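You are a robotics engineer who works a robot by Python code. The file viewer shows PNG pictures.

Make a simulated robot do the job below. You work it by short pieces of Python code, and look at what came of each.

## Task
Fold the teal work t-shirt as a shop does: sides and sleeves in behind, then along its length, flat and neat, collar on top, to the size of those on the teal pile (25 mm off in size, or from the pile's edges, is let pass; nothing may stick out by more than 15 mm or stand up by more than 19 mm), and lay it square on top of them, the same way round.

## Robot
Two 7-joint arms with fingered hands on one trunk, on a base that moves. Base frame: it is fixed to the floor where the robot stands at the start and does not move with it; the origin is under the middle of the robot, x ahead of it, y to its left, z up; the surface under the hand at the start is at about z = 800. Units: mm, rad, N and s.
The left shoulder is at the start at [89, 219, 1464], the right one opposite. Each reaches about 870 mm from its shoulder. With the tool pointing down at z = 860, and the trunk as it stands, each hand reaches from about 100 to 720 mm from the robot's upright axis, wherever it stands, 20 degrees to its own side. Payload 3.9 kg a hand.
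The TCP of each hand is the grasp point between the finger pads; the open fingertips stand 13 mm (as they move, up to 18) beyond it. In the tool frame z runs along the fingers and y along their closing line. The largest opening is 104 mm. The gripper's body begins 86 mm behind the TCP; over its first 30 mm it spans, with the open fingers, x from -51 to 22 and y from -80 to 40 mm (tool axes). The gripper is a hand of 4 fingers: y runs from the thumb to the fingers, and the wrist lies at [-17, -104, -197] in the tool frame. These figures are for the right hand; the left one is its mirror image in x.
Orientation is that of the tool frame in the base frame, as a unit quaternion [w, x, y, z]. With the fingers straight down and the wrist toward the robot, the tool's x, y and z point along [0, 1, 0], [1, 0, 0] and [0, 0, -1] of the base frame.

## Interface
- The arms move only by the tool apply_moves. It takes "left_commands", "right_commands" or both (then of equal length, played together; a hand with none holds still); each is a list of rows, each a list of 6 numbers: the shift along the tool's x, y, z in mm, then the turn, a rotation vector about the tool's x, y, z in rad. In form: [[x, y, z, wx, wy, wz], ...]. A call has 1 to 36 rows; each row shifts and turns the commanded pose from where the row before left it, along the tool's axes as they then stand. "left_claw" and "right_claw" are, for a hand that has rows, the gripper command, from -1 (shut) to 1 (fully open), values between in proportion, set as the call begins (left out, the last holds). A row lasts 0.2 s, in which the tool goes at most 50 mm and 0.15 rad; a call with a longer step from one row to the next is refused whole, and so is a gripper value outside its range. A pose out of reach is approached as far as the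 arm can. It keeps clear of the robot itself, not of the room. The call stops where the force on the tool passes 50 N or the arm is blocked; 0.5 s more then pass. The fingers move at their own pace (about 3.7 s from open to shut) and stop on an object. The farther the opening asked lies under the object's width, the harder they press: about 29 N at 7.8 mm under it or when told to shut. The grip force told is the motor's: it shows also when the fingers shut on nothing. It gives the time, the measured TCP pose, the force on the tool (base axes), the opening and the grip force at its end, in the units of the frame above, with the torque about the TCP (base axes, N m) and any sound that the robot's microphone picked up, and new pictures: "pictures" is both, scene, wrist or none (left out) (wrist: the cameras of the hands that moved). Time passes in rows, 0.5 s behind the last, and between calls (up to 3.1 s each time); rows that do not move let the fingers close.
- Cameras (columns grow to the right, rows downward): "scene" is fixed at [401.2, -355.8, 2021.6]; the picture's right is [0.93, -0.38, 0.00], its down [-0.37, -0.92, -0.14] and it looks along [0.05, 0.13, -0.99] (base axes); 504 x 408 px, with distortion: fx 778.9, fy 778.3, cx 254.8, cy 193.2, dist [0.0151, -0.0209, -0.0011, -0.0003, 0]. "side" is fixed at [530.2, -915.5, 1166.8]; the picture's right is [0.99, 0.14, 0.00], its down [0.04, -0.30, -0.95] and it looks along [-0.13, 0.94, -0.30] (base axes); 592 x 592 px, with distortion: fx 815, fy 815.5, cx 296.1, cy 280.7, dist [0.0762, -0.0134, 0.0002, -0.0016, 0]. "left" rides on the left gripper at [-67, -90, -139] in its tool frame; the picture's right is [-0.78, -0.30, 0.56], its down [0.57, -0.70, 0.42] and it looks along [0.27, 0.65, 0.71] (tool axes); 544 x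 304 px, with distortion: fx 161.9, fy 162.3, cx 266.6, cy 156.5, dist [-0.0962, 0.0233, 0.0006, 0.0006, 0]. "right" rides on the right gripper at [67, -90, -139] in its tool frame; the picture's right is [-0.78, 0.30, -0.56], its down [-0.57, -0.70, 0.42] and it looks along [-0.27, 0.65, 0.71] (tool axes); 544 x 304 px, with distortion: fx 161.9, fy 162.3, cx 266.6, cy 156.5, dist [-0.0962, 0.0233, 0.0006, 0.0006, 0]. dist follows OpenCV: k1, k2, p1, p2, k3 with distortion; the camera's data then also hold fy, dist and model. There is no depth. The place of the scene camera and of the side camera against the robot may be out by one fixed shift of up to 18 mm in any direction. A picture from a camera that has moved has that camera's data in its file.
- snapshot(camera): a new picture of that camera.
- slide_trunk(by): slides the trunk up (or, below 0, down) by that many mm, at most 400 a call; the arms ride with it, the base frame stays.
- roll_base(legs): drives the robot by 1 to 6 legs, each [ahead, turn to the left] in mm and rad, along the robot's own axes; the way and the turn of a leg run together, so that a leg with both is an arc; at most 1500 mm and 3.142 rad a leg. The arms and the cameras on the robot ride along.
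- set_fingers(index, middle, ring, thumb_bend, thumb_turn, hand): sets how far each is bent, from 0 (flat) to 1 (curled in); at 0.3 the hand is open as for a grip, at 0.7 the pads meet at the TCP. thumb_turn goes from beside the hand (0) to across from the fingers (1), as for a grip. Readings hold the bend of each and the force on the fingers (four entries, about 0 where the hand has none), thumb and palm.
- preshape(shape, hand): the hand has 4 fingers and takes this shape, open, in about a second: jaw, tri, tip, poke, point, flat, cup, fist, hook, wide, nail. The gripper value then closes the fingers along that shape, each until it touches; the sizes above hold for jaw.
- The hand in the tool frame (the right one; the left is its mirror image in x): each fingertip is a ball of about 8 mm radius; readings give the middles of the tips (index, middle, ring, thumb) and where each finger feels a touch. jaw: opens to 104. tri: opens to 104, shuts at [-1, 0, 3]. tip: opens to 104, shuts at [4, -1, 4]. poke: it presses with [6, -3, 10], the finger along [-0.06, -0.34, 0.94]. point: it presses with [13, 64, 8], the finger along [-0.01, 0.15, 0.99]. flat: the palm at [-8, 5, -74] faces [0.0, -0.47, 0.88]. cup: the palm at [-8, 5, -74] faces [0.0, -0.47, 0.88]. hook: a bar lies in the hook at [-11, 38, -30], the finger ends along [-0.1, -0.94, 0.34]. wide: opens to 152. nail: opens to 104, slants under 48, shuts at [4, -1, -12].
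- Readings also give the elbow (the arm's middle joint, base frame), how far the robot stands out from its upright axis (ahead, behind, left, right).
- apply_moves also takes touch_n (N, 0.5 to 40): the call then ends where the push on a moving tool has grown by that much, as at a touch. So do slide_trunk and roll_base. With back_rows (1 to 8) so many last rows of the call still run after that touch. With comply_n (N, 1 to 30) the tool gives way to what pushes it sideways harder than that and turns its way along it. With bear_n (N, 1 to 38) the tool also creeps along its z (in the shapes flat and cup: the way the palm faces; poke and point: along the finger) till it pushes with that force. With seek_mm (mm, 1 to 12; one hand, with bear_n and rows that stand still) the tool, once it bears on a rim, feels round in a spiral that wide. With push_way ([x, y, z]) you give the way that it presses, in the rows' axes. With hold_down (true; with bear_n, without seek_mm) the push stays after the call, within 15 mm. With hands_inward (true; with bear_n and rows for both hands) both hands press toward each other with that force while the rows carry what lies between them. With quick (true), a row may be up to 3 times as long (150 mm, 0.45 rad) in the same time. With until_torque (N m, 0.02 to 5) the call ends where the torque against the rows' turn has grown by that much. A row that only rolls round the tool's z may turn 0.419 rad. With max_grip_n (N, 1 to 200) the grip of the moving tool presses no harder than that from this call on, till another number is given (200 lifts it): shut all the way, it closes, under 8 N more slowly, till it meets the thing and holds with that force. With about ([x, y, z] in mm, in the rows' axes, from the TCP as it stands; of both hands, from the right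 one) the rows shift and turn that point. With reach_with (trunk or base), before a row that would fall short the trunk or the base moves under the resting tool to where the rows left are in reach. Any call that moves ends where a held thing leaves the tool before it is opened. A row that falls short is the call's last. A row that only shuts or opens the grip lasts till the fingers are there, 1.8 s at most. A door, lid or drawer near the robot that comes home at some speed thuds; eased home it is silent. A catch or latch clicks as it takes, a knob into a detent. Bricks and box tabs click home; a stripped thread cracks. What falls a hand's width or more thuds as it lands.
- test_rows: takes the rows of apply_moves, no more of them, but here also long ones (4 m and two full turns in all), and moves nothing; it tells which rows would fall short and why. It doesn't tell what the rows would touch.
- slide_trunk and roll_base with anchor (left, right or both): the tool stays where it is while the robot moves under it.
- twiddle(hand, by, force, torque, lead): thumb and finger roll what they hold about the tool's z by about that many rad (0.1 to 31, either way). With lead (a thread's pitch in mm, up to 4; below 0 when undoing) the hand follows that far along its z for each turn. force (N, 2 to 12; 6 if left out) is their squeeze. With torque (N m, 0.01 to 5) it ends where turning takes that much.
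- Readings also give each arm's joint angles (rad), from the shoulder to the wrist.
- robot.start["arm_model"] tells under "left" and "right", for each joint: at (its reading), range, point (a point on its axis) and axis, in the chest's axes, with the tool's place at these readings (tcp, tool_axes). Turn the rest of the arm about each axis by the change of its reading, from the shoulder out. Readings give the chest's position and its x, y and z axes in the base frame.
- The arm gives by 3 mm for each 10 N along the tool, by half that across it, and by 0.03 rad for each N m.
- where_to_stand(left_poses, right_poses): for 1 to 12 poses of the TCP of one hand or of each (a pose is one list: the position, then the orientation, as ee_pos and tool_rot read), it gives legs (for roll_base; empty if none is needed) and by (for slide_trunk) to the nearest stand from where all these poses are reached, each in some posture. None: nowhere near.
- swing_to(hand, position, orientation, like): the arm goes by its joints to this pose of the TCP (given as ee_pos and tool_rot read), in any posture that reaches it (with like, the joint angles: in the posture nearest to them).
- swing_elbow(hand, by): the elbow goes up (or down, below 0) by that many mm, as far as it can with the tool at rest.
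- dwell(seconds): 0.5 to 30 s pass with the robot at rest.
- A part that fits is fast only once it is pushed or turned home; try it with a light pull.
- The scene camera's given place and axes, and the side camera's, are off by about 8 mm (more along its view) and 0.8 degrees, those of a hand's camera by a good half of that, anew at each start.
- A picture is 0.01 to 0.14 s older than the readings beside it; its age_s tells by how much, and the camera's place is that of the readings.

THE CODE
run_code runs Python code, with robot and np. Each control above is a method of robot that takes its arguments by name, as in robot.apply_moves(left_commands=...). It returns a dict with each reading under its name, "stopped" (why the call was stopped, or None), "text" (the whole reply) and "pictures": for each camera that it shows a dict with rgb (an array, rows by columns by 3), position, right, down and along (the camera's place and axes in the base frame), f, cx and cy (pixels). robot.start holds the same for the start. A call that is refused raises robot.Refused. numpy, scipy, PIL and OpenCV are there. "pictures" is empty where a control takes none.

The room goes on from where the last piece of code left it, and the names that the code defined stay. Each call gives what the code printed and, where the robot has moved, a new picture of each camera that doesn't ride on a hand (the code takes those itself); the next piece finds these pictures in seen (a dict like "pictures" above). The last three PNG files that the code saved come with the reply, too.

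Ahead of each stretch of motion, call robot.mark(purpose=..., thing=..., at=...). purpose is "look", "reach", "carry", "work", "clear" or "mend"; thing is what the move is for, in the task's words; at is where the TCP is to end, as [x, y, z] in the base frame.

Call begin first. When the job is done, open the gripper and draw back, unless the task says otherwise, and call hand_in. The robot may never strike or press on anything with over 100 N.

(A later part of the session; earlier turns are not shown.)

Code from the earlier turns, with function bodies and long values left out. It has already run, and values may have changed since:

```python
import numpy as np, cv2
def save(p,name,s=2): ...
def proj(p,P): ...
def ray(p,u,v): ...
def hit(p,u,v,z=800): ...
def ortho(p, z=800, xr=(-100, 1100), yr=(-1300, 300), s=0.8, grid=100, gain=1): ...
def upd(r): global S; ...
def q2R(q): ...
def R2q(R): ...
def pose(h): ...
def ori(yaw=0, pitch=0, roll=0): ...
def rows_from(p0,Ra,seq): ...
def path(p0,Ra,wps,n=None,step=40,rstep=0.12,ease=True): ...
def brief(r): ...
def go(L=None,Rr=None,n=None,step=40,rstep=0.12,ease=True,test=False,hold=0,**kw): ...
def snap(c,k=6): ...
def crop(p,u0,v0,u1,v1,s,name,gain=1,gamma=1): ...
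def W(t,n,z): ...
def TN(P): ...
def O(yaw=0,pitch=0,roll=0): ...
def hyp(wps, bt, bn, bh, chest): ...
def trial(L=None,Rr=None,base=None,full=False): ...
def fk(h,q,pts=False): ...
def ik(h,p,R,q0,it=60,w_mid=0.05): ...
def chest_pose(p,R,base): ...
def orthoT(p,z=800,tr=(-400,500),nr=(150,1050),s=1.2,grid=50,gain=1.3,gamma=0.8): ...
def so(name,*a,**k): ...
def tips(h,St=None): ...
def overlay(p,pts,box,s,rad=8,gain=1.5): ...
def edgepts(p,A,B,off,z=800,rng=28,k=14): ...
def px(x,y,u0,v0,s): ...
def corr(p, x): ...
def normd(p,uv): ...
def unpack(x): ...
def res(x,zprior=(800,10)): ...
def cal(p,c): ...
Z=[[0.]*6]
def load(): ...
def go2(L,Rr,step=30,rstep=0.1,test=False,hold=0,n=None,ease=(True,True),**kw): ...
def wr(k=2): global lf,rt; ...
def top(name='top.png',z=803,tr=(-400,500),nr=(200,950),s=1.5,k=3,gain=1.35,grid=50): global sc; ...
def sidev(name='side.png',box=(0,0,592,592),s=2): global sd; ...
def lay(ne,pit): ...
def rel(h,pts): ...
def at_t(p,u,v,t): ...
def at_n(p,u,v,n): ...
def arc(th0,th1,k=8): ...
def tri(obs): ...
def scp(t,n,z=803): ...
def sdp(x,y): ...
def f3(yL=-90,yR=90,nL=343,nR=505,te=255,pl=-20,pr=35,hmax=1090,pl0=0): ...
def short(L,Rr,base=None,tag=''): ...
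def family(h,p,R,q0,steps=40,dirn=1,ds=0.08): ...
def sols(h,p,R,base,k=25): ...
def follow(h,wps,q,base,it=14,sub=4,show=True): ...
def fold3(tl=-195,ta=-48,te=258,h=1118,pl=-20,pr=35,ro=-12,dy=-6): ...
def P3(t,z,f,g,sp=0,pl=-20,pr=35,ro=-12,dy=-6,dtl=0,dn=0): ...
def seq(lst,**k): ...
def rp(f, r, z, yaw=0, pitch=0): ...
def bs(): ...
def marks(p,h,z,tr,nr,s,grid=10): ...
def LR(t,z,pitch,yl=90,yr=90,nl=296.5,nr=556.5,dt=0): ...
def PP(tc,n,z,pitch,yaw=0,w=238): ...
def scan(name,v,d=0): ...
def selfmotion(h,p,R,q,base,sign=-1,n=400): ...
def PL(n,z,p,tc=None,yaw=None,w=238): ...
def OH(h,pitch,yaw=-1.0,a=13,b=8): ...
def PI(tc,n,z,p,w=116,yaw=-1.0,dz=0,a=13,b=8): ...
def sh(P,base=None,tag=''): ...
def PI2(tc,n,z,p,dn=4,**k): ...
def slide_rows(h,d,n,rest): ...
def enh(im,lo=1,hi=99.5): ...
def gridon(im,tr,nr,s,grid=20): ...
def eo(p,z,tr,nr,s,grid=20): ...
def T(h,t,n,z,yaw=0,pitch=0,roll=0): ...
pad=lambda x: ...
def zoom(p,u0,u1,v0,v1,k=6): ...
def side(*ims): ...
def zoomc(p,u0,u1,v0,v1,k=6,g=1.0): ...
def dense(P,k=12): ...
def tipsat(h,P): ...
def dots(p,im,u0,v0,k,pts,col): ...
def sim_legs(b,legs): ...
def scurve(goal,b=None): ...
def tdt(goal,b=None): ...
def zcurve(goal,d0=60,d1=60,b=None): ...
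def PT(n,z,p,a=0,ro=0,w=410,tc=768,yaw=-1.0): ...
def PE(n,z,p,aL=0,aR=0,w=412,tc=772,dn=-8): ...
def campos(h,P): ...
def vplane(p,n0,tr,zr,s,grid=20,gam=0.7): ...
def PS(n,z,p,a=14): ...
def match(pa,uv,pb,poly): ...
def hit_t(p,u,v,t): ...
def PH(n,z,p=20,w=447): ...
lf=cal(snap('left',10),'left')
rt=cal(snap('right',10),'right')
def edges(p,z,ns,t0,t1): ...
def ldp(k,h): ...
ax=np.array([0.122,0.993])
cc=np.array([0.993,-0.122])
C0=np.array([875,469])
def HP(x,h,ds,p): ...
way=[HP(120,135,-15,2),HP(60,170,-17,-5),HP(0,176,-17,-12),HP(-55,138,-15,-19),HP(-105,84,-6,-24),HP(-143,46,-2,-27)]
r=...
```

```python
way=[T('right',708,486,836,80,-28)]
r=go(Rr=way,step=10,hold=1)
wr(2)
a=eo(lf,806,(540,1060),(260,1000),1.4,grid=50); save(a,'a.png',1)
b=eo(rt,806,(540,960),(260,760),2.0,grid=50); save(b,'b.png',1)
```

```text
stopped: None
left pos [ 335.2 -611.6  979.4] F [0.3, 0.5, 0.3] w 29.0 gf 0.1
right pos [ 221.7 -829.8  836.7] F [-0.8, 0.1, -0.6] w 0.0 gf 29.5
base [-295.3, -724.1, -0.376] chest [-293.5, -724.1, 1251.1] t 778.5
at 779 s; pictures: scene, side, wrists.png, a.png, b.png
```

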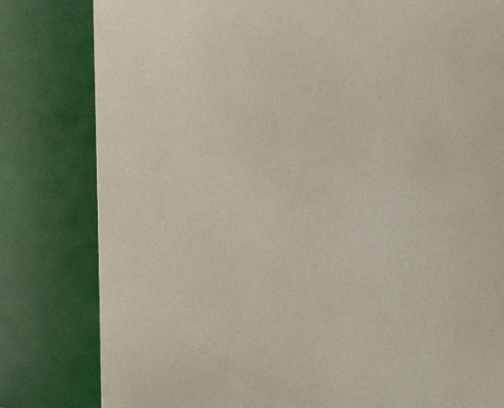

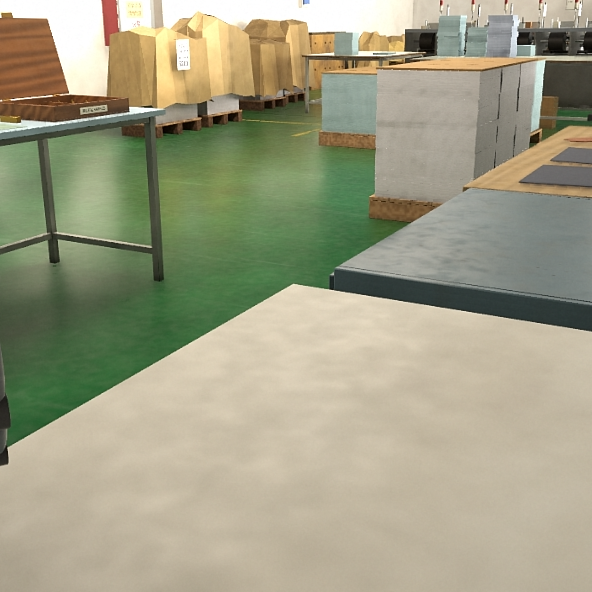

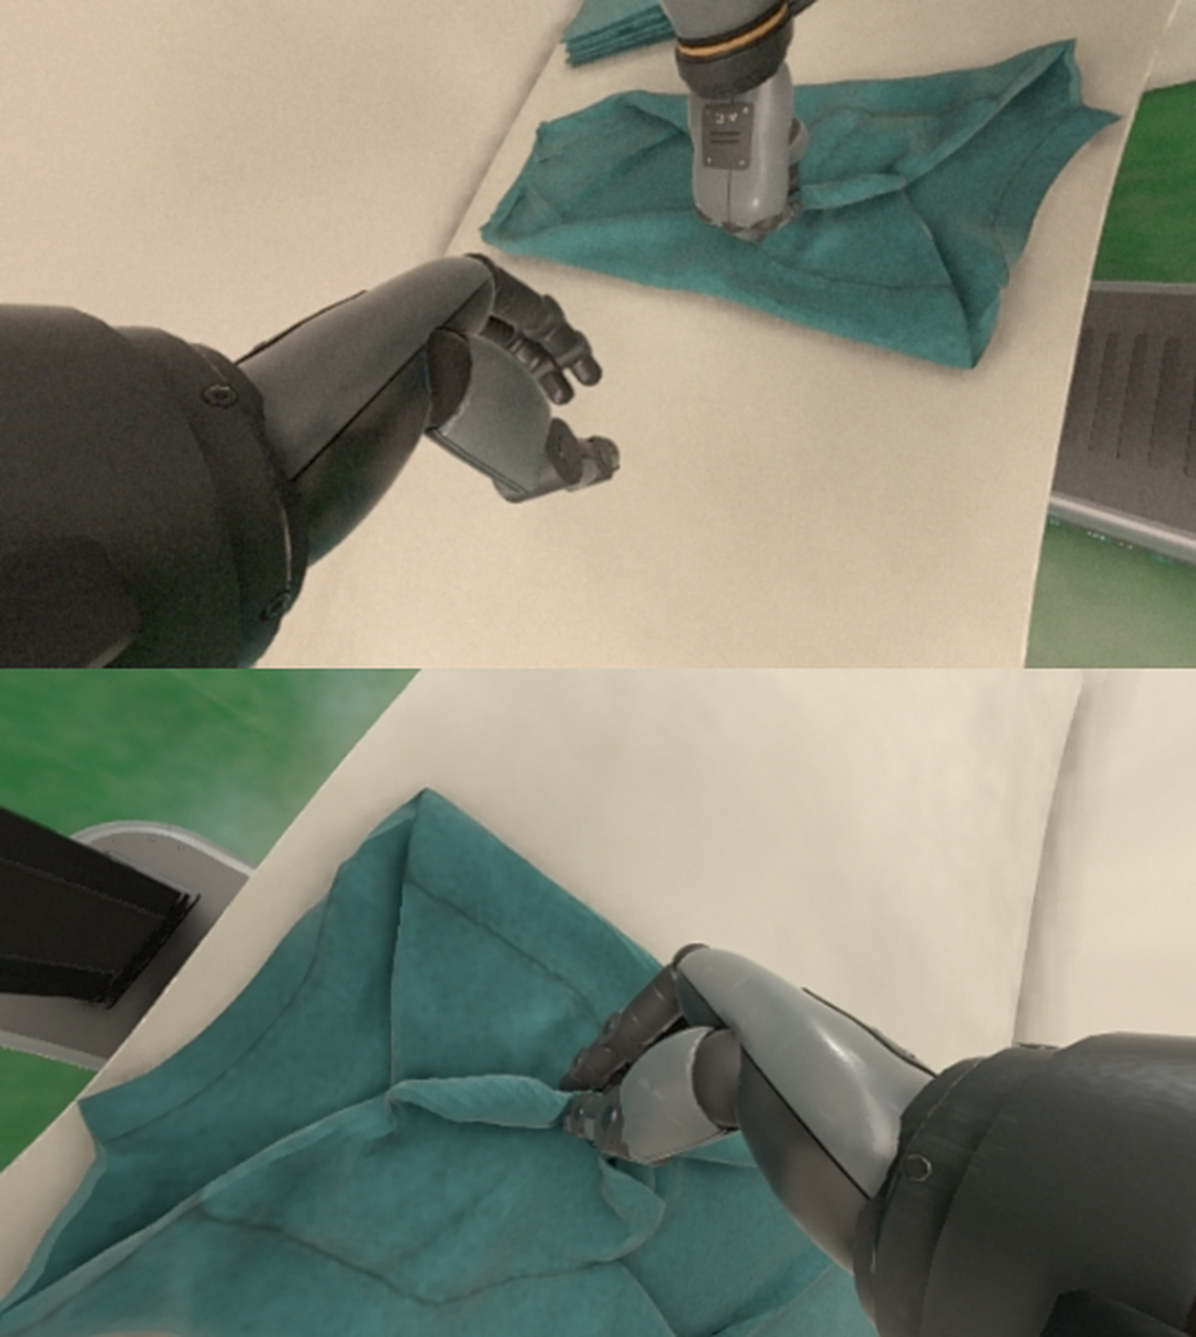

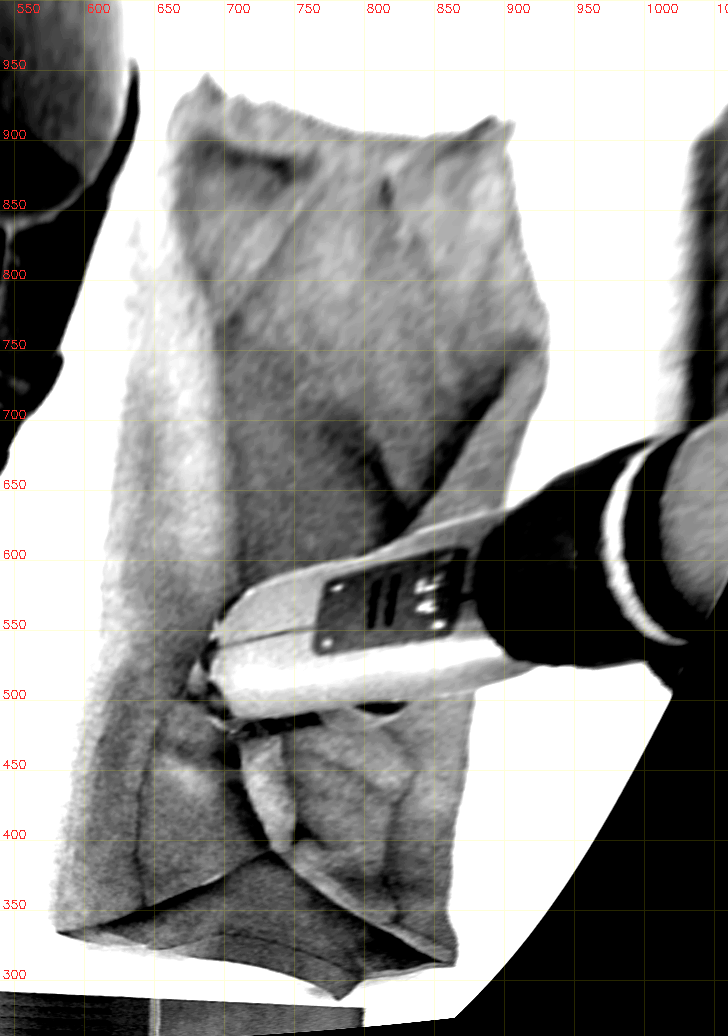

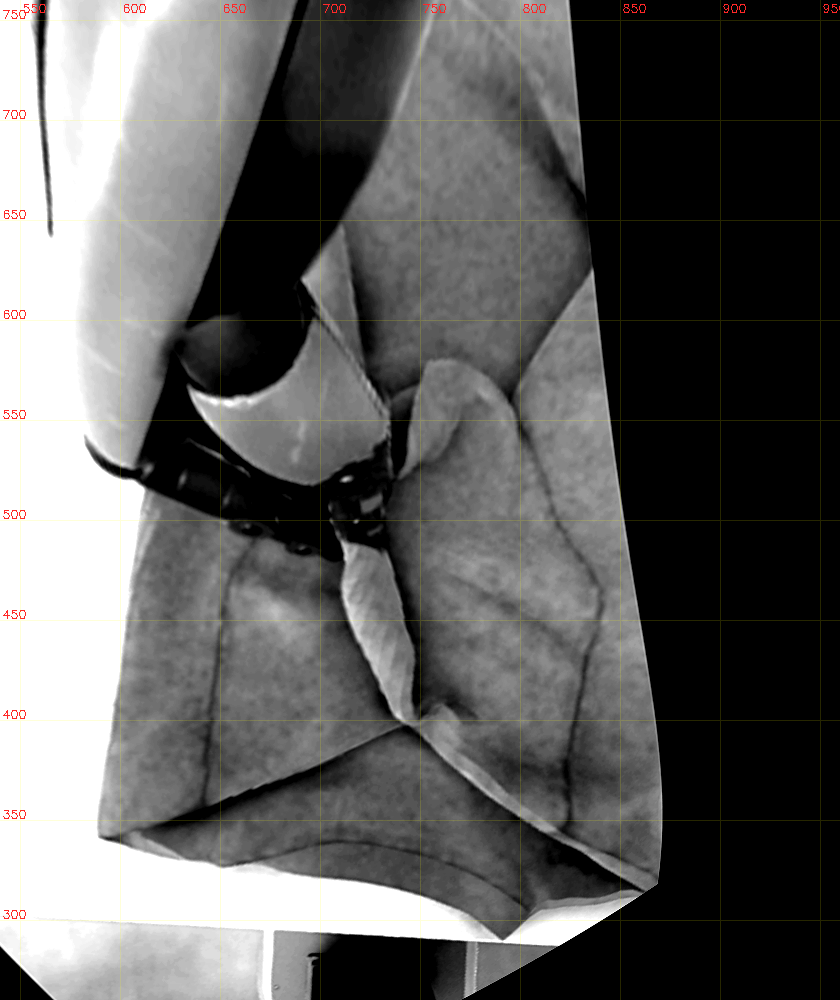

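```python
robot.mark(purpose='clear',thing='right sleeve of the t-shirt',at=list(W(690,470,940)))
r=upd(robot.apply_moves(right_commands=Z*4,right_claw=-0.5));brief(r)
way=[T('right',685,474,833,80,-16),T('right',655,458,834,80,0),T('right',640,452,862,78,4),T('right',700,470,945,66,-6)]
r=go(Rr=way,step=20,test=True)
if 'every row' in r['text']:
    r=go(Rr=way,step=20,hold=1)
    wr(2)
    a=eo(lf,806,(540,1060),(260,1000),1.4,grid=50); save(a,'a.png',1)
    b=eo(rt,806,(540,960),(260,760),2.0,grid=50); save(b,'b.png',1)
```

```text
stopped: None
left pos [ 335.1 -611.6  979.4] F [0.4, 0.7, 0.3] w 29.0 gf 0.0
right pos [ 221.5 -830.   836.6] F [-0.8, 0.2, -0.7] w 27.2 gf 0.0
base [-295.3, -724.1, -0.376] chest [-293.5, -724.1, 1251.1] t 780.1
13 every row is in reach
right fingertips at the last pose, as now bent (base frame): [[217.0, -796.0, 939.0], [232.0, -810.0, 939.0], [246.0, -823.0, 943.0], [194.0, -833.0, 944.0]]
stopped: None
left pos [ 335.  -611.7  979.4] F [0.2, 0.7, 0.3] w 29.0 gf 0.0
right pos [ 209.3 -817.   945.1] F [0.2, 0.5, -0.3] w 27.2 gf 0.1
base [-295.3, -724.1, -0.376] chest [-293.6, -724.1, 1251.0] t 783.2
at 783 s; pictures: scene, side, wrists.png, a.png, b.png
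```

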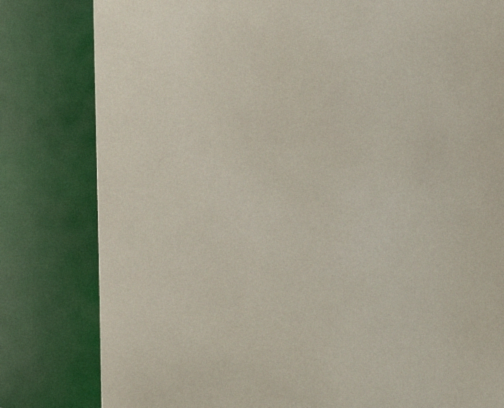

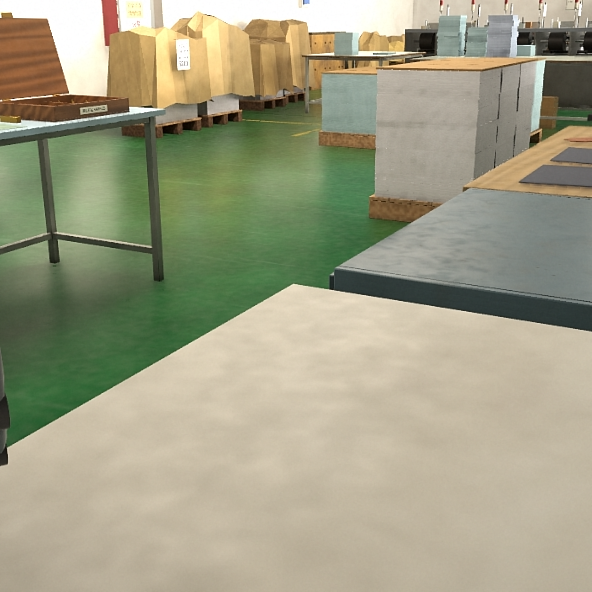

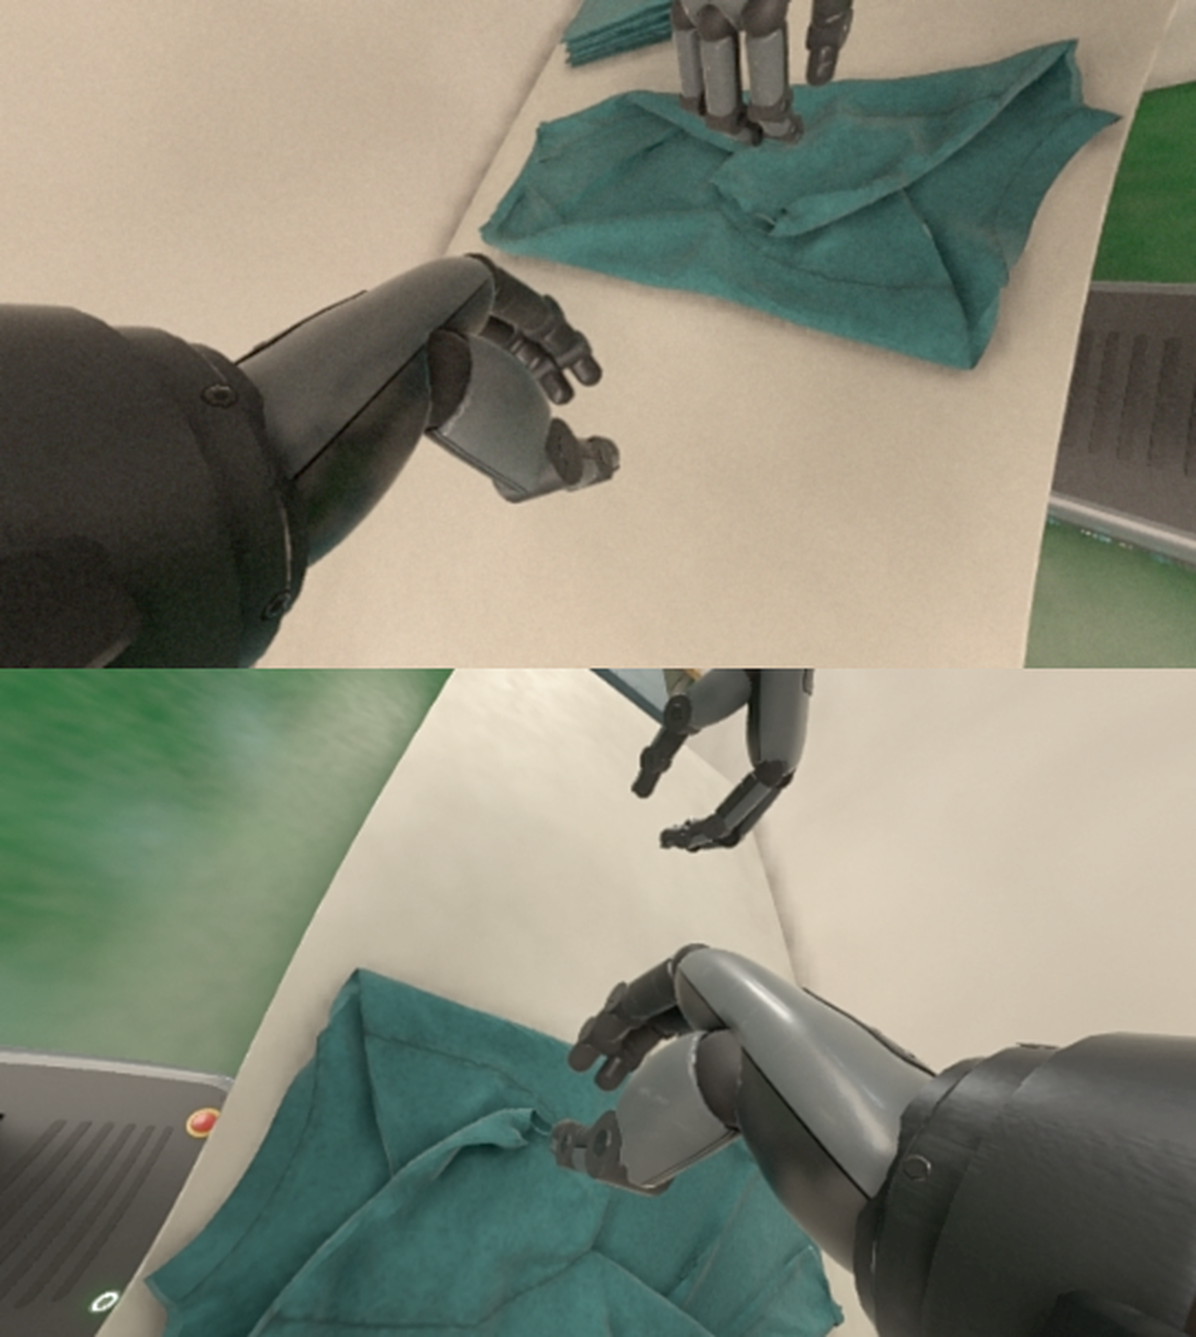

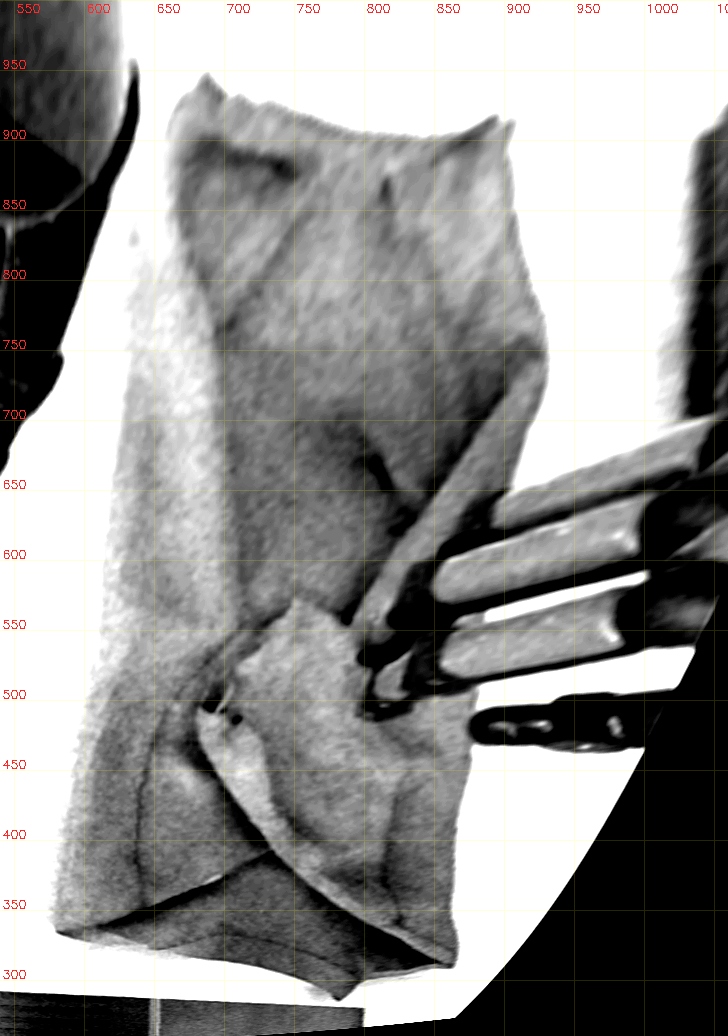

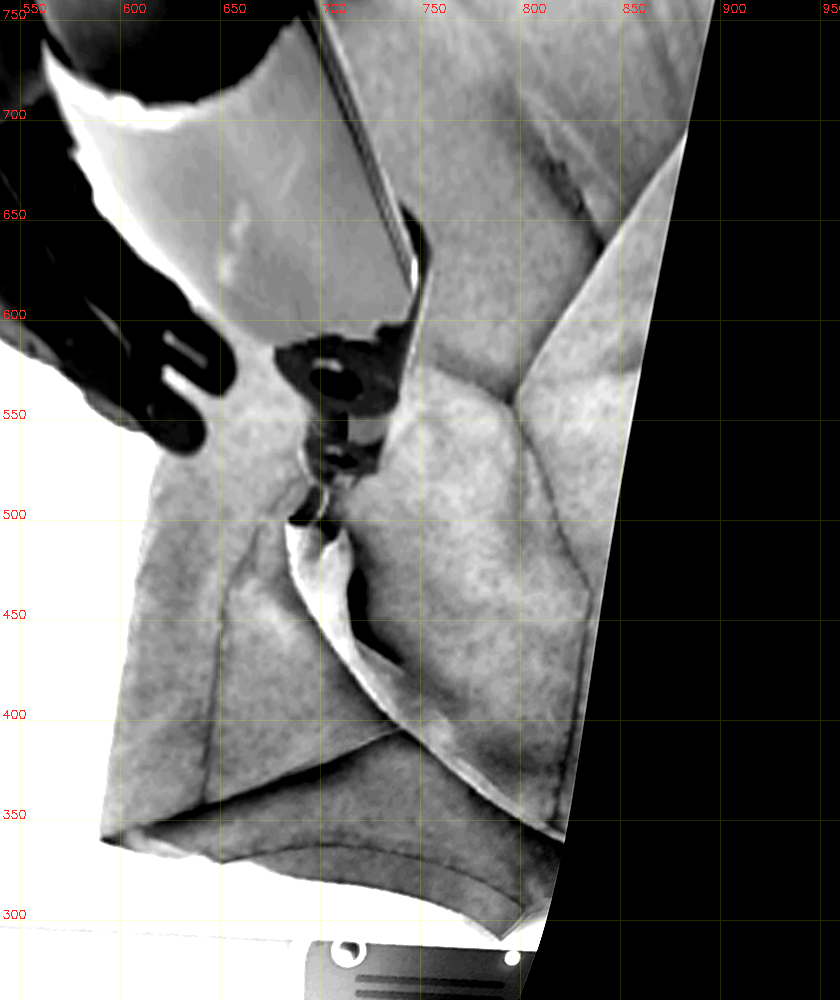

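```python
save(zoomc(rt,150,290,170,290,7),'a.png',1)
save(zoomc(lf,300,440,50,130,7),'b.png',1)
```

```text
at 783 s; pictures: a.png, b.png
```

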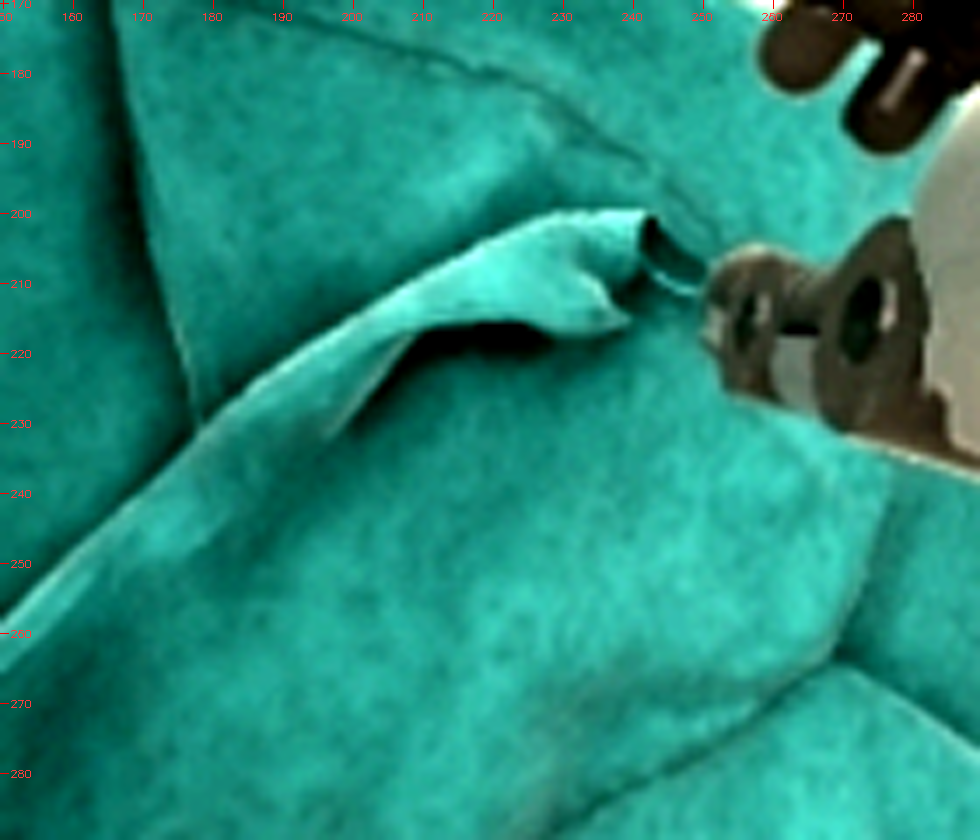

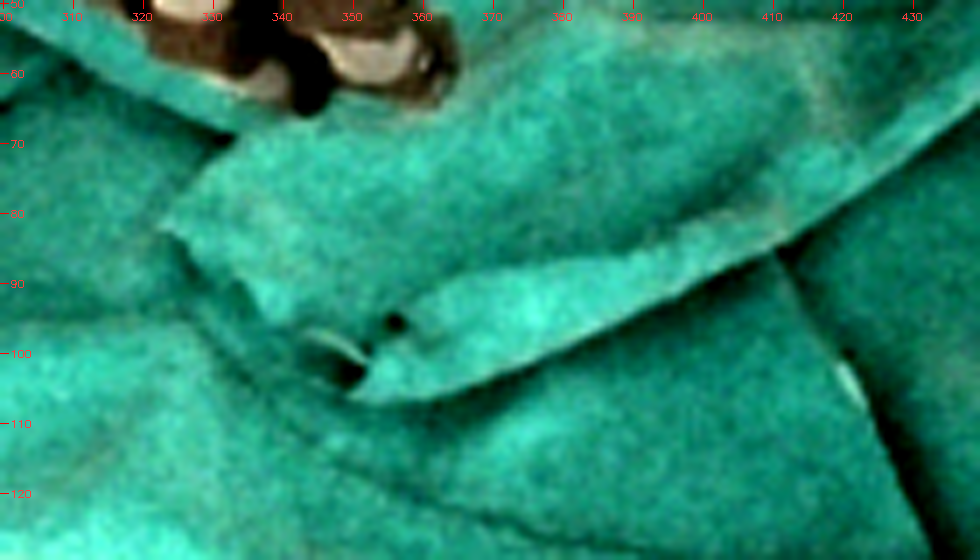

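```python
for nm,a,b in [('roll tip',(242,200),(349.5,106.5)),('corner',(239,215),(355,96)),('cross',(178,231),(411,85)),('underarm',(269,264),(334,68))]:
    print(nm,tri([(rt,a),(lf,b)]))
# reference: table-level points
im=zoomc(rt,50,200,125,304,5);save(im,'a.png',1)
im=zoomc(lf,420,520,10,175,5);save(im,'b.png',1)
```

```text
roll tip (array([682.8, 496.7, 805.1]), [1.3, 1.2])
corner (array([710.4, 491.5, 804.8]), [1.8, 1.5])
cross (array([740.3, 393.8, 799.7]), [2.0, 1.8])
underarm (array([795.3, 555.9, 804.6]), [1.6, 1.2])
at 783 s; pictures: a.png, b.png
```

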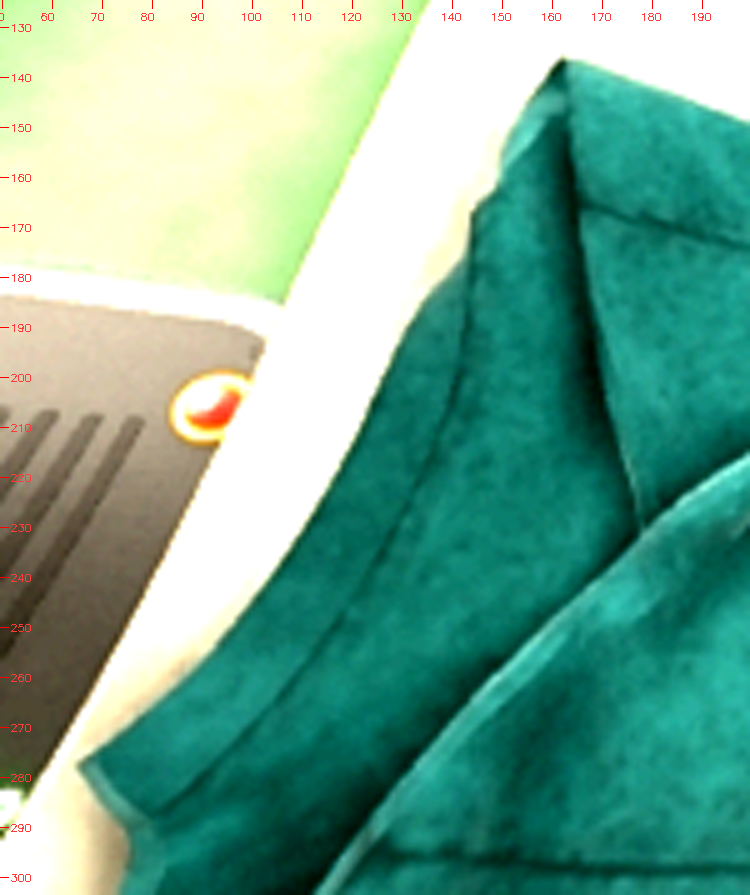

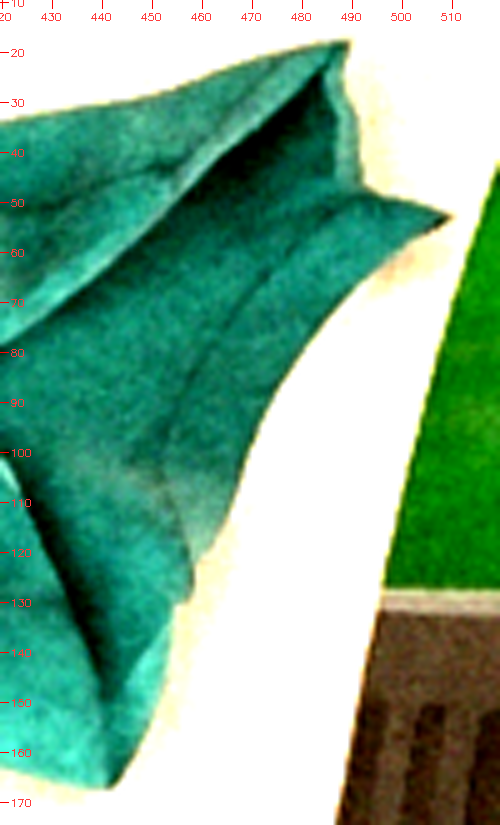

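```python
robot.mark(purpose='reach',thing='lower side flaps of the t-shirt',at=list(W(900,720,960)))
L=[T('left',615,475,962,-40,-10)];Rr=[T('right',905,465,962,40,-10)]
r=go2(L,Rr,step=35,test=True)
if 'every row' in r['text']:
    go2(L,Rr,step=35,left_claw=-0.1,right_claw=-0.1)
    r=upd(robot.roll_base(legs=[[250,0]]));brief(r);bs()
    wr(2)
    a=eo(lf,806,(560,1000),(480,1000),2.0,grid=50); save(a,'a.png',1)
    b=eo(rt,806,(560,1000),(480,1000),2.0,grid=50); save(b,'b.png',1)
```

```text
8 every row is in reach
rows 8 stopped None t 785.2
left TN [615.9 474.9 962.8] F [ 0.6 -0.5 -0.3] M [-76.4 -63.2  31.2] cop y None cop x None tips z [954.1 953.7 957.1 965.3] w 45.0 [0.0, 0.0, 0.1, 0.0, 0.0, 0.0]
right TN [905.2 464.5 961.2] F [0.4 0.2 0.2] M [ 24.5 -62.9  21.1] cop y None cop x None tips z [952.2 952.4 955.5 962.8] w 46.2 [0.1, 0.0, 0.0, 0.1, 0.0, 0.1]
stopped: None
left pos [ 470.5 -831.   963.9] F [0.2, 0.6, 0.6] w 45.0 gf 0.1
right pos [  364.5 -1100.6   962.9] F [-0.2, 0.6, -0.3] w 46.2 gf 0.1
base [-66.3, -813.1, -0.382] chest [-65.5, -816.4, 1250.7] t 787.2
base t,n [788.6 208.9] heading -2.4 chest 1250.7
at 787 s; pictures: scene, side, wrists.png, a.png, b.png
```

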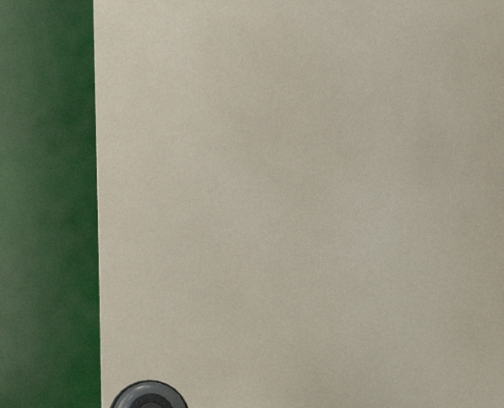

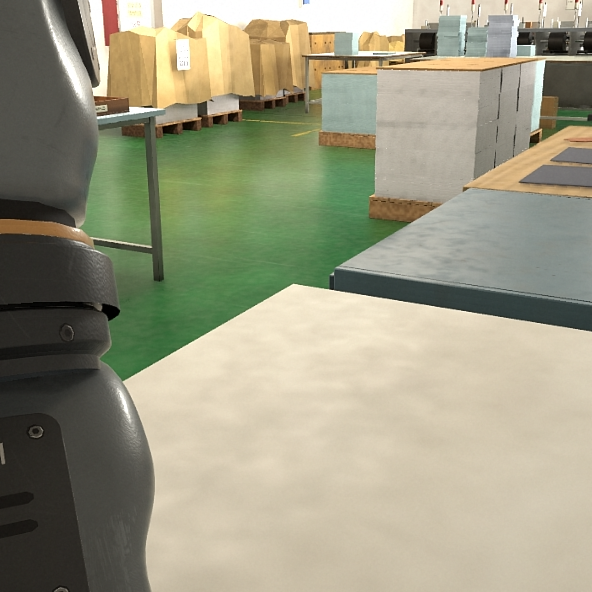

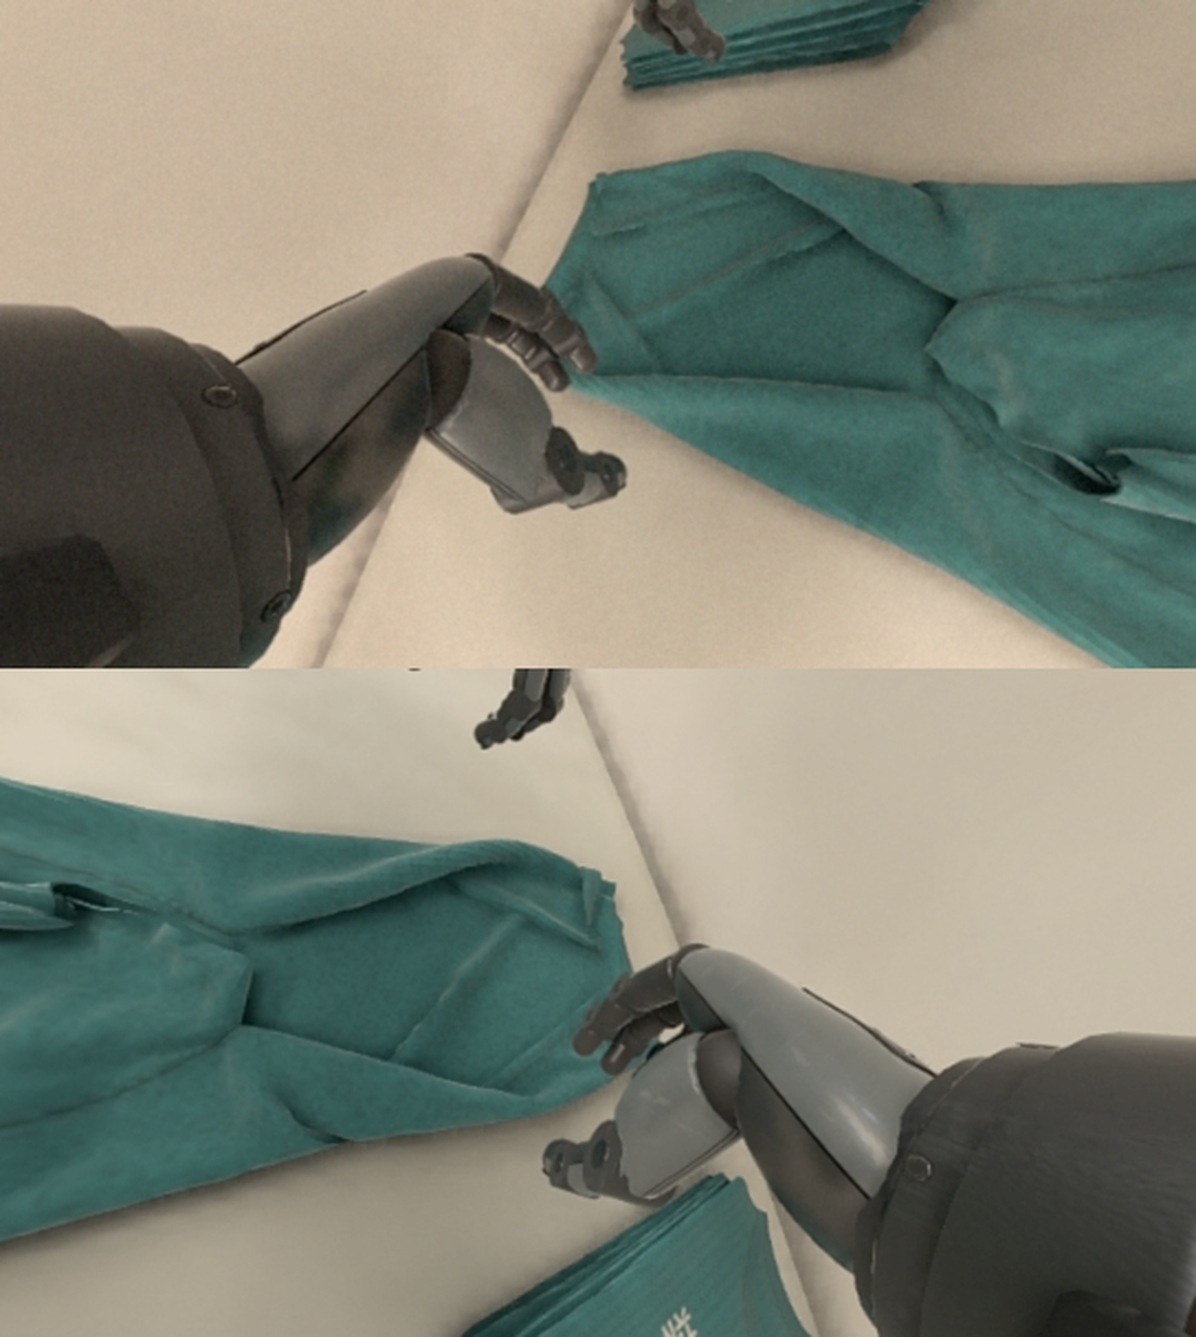

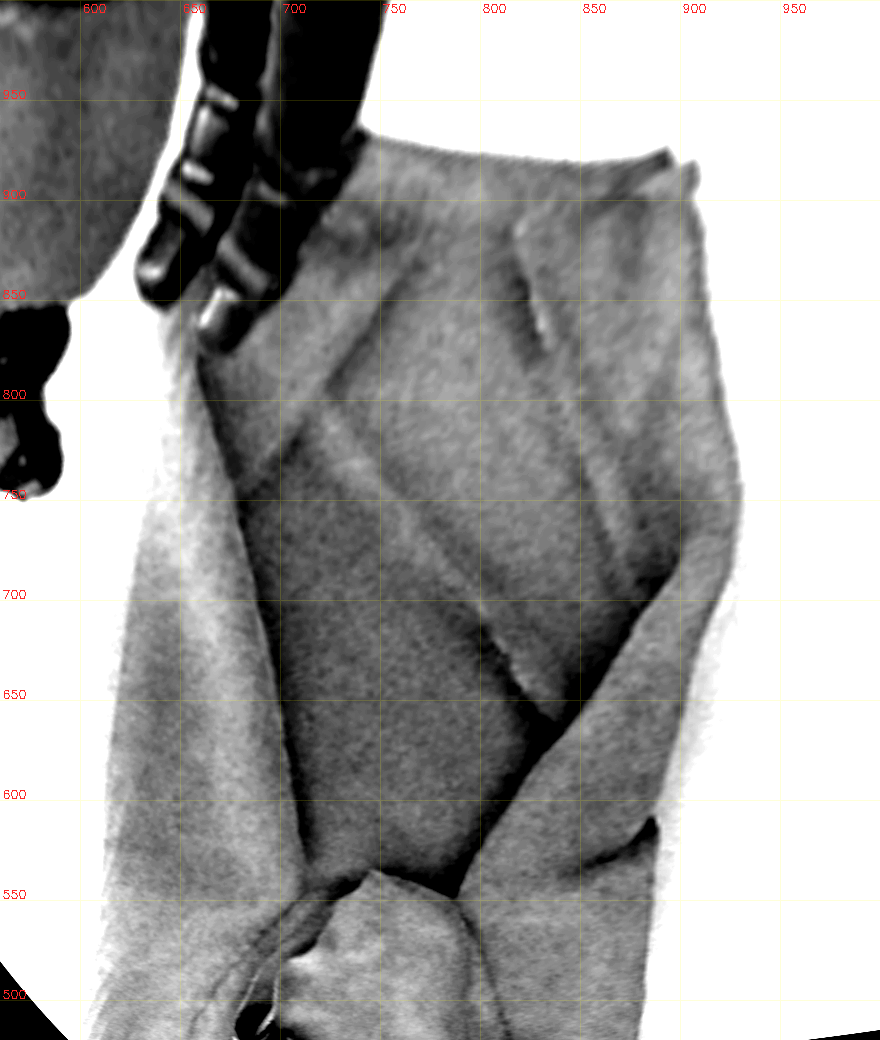

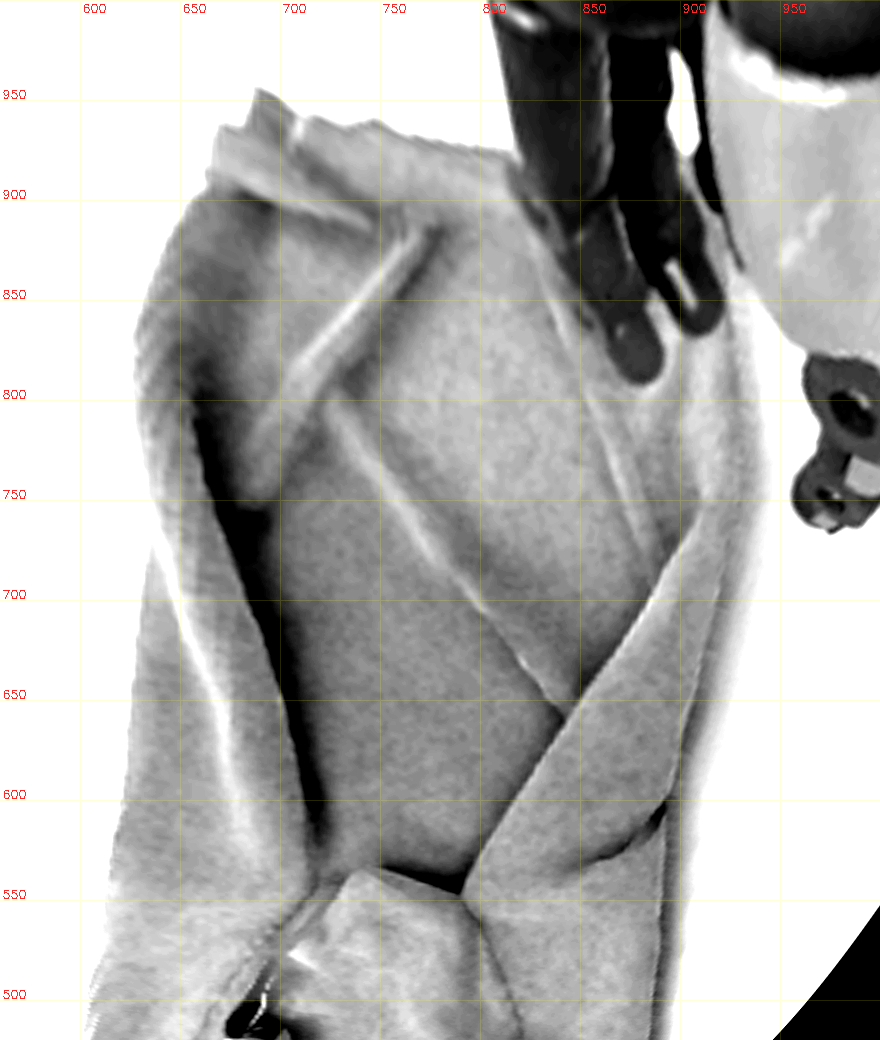

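```python
save(zoomc(rt,90,300,65,150,6),'a.png',1)
save(zoomc(lf,255,465,55,150,6),'b.png',1)
im1=zoomc(rt,90,300,140,225,6);im2=zoomc(lf,255,465,150,270,6)
save(np.vstack([im1,im2]),'c.png',1)
print(TN(lf['position']).round(0),TN(rt['position']).round(0))
```

```text
[ 634.  628. 1119.] [ 902.  620. 1122.]
at 787 s; pictures: a.png, b.png, c.png
```

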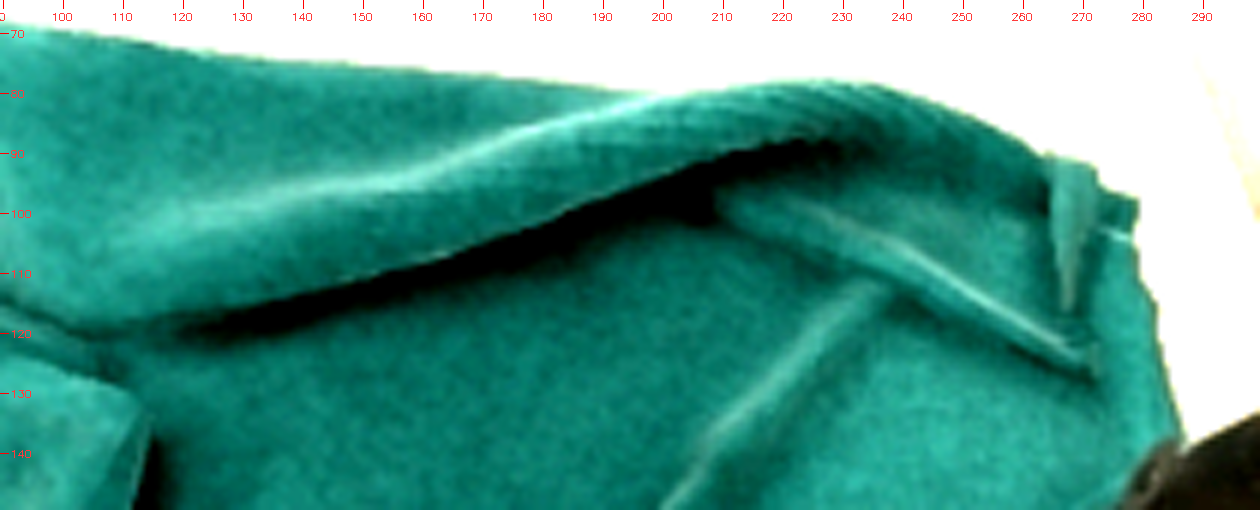

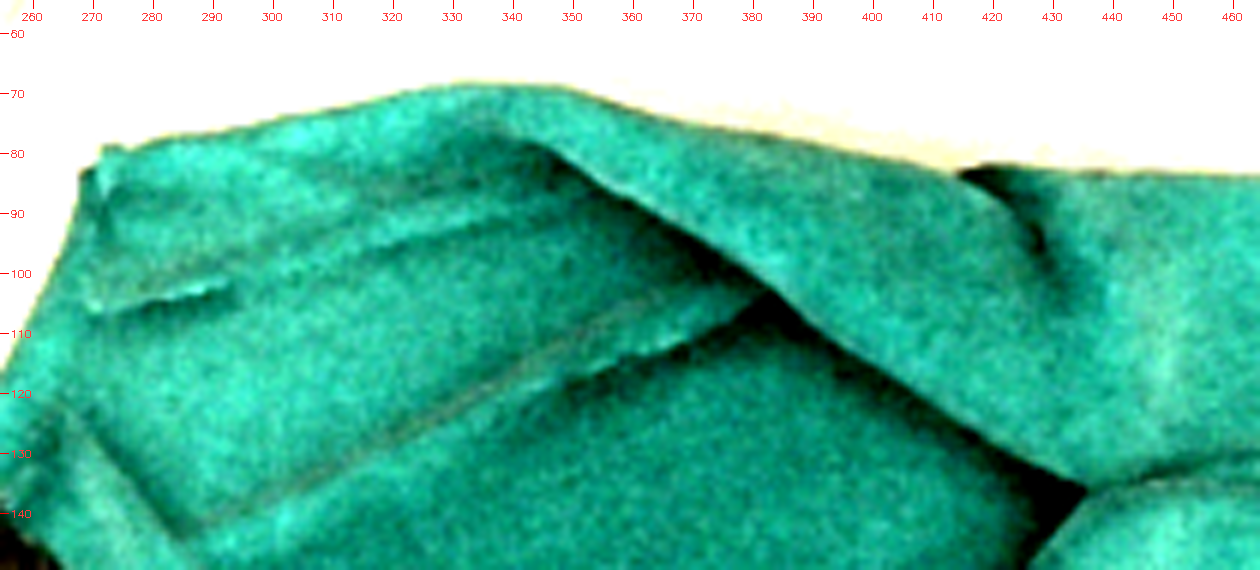

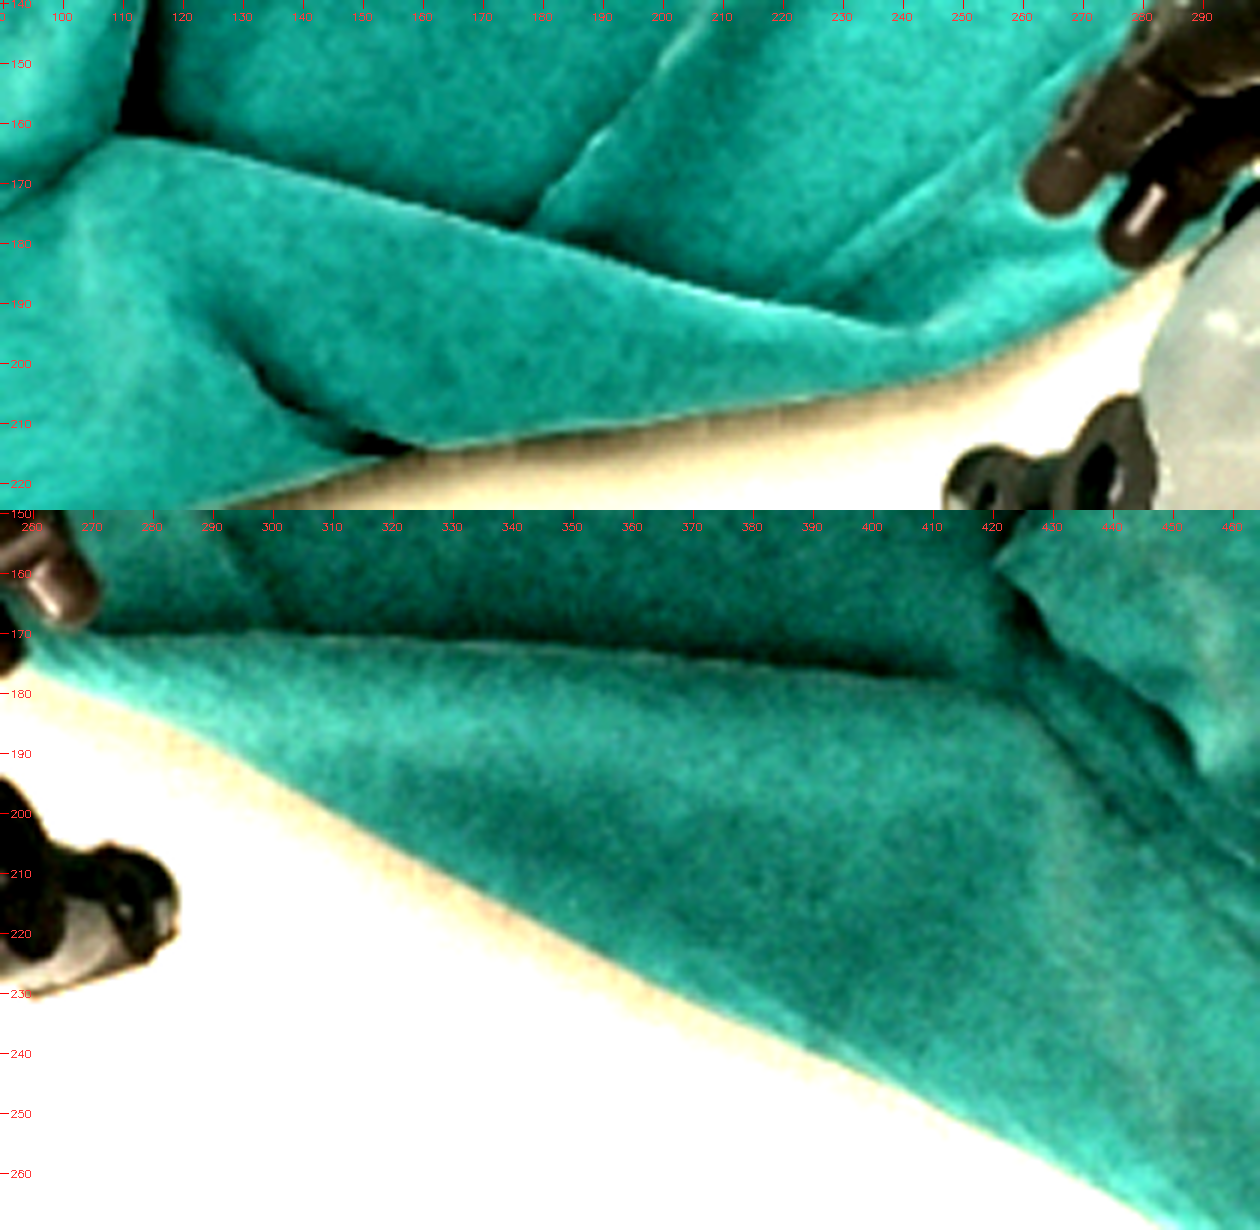

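```python
L=[T('left',690,590,925,-70,-4),T('left',750,528,845,-90,1)]
Rr=[T('right',830,810,925,22,0),T('right',746,870,850,14,0)]
r=go2(L,Rr,step=30,test=True)
print(short(T('left',750,528,815,-90,1),T('right',752,915,812,24,0),None,'deep'))
print(short(T('left',750,528,815,-90,1),T('right',842,915,812,0,0),None,'deep'))
```

```text
12 every row is in reach
Traceback (most recent call last):
  File "code268", line 4, in <module>
    print(short(T('left',750,528,815,-90,1),T('right',752,915,812,24,0),None,'deep'))
          ~~~~~^^^^^^^^^^^^^^^^^^^^^^^^^^^^^^^^^^^^^^^^^^^^^^^^^^^^^^^^^^^^^^^^^^^^^
  File "code43", line 13, in short
    a[h+'_commands']=rows_from(*pose(h),w)
                     ~~~~~~~~~^^^^^^^^^^^^
  File "code3", line 22, in rows_from
    for (p1,R1) in seq:
        ^^^^^^^
ValueError: too many values to unpack (expected 2)
at 787 s; pictures: scene, side
```

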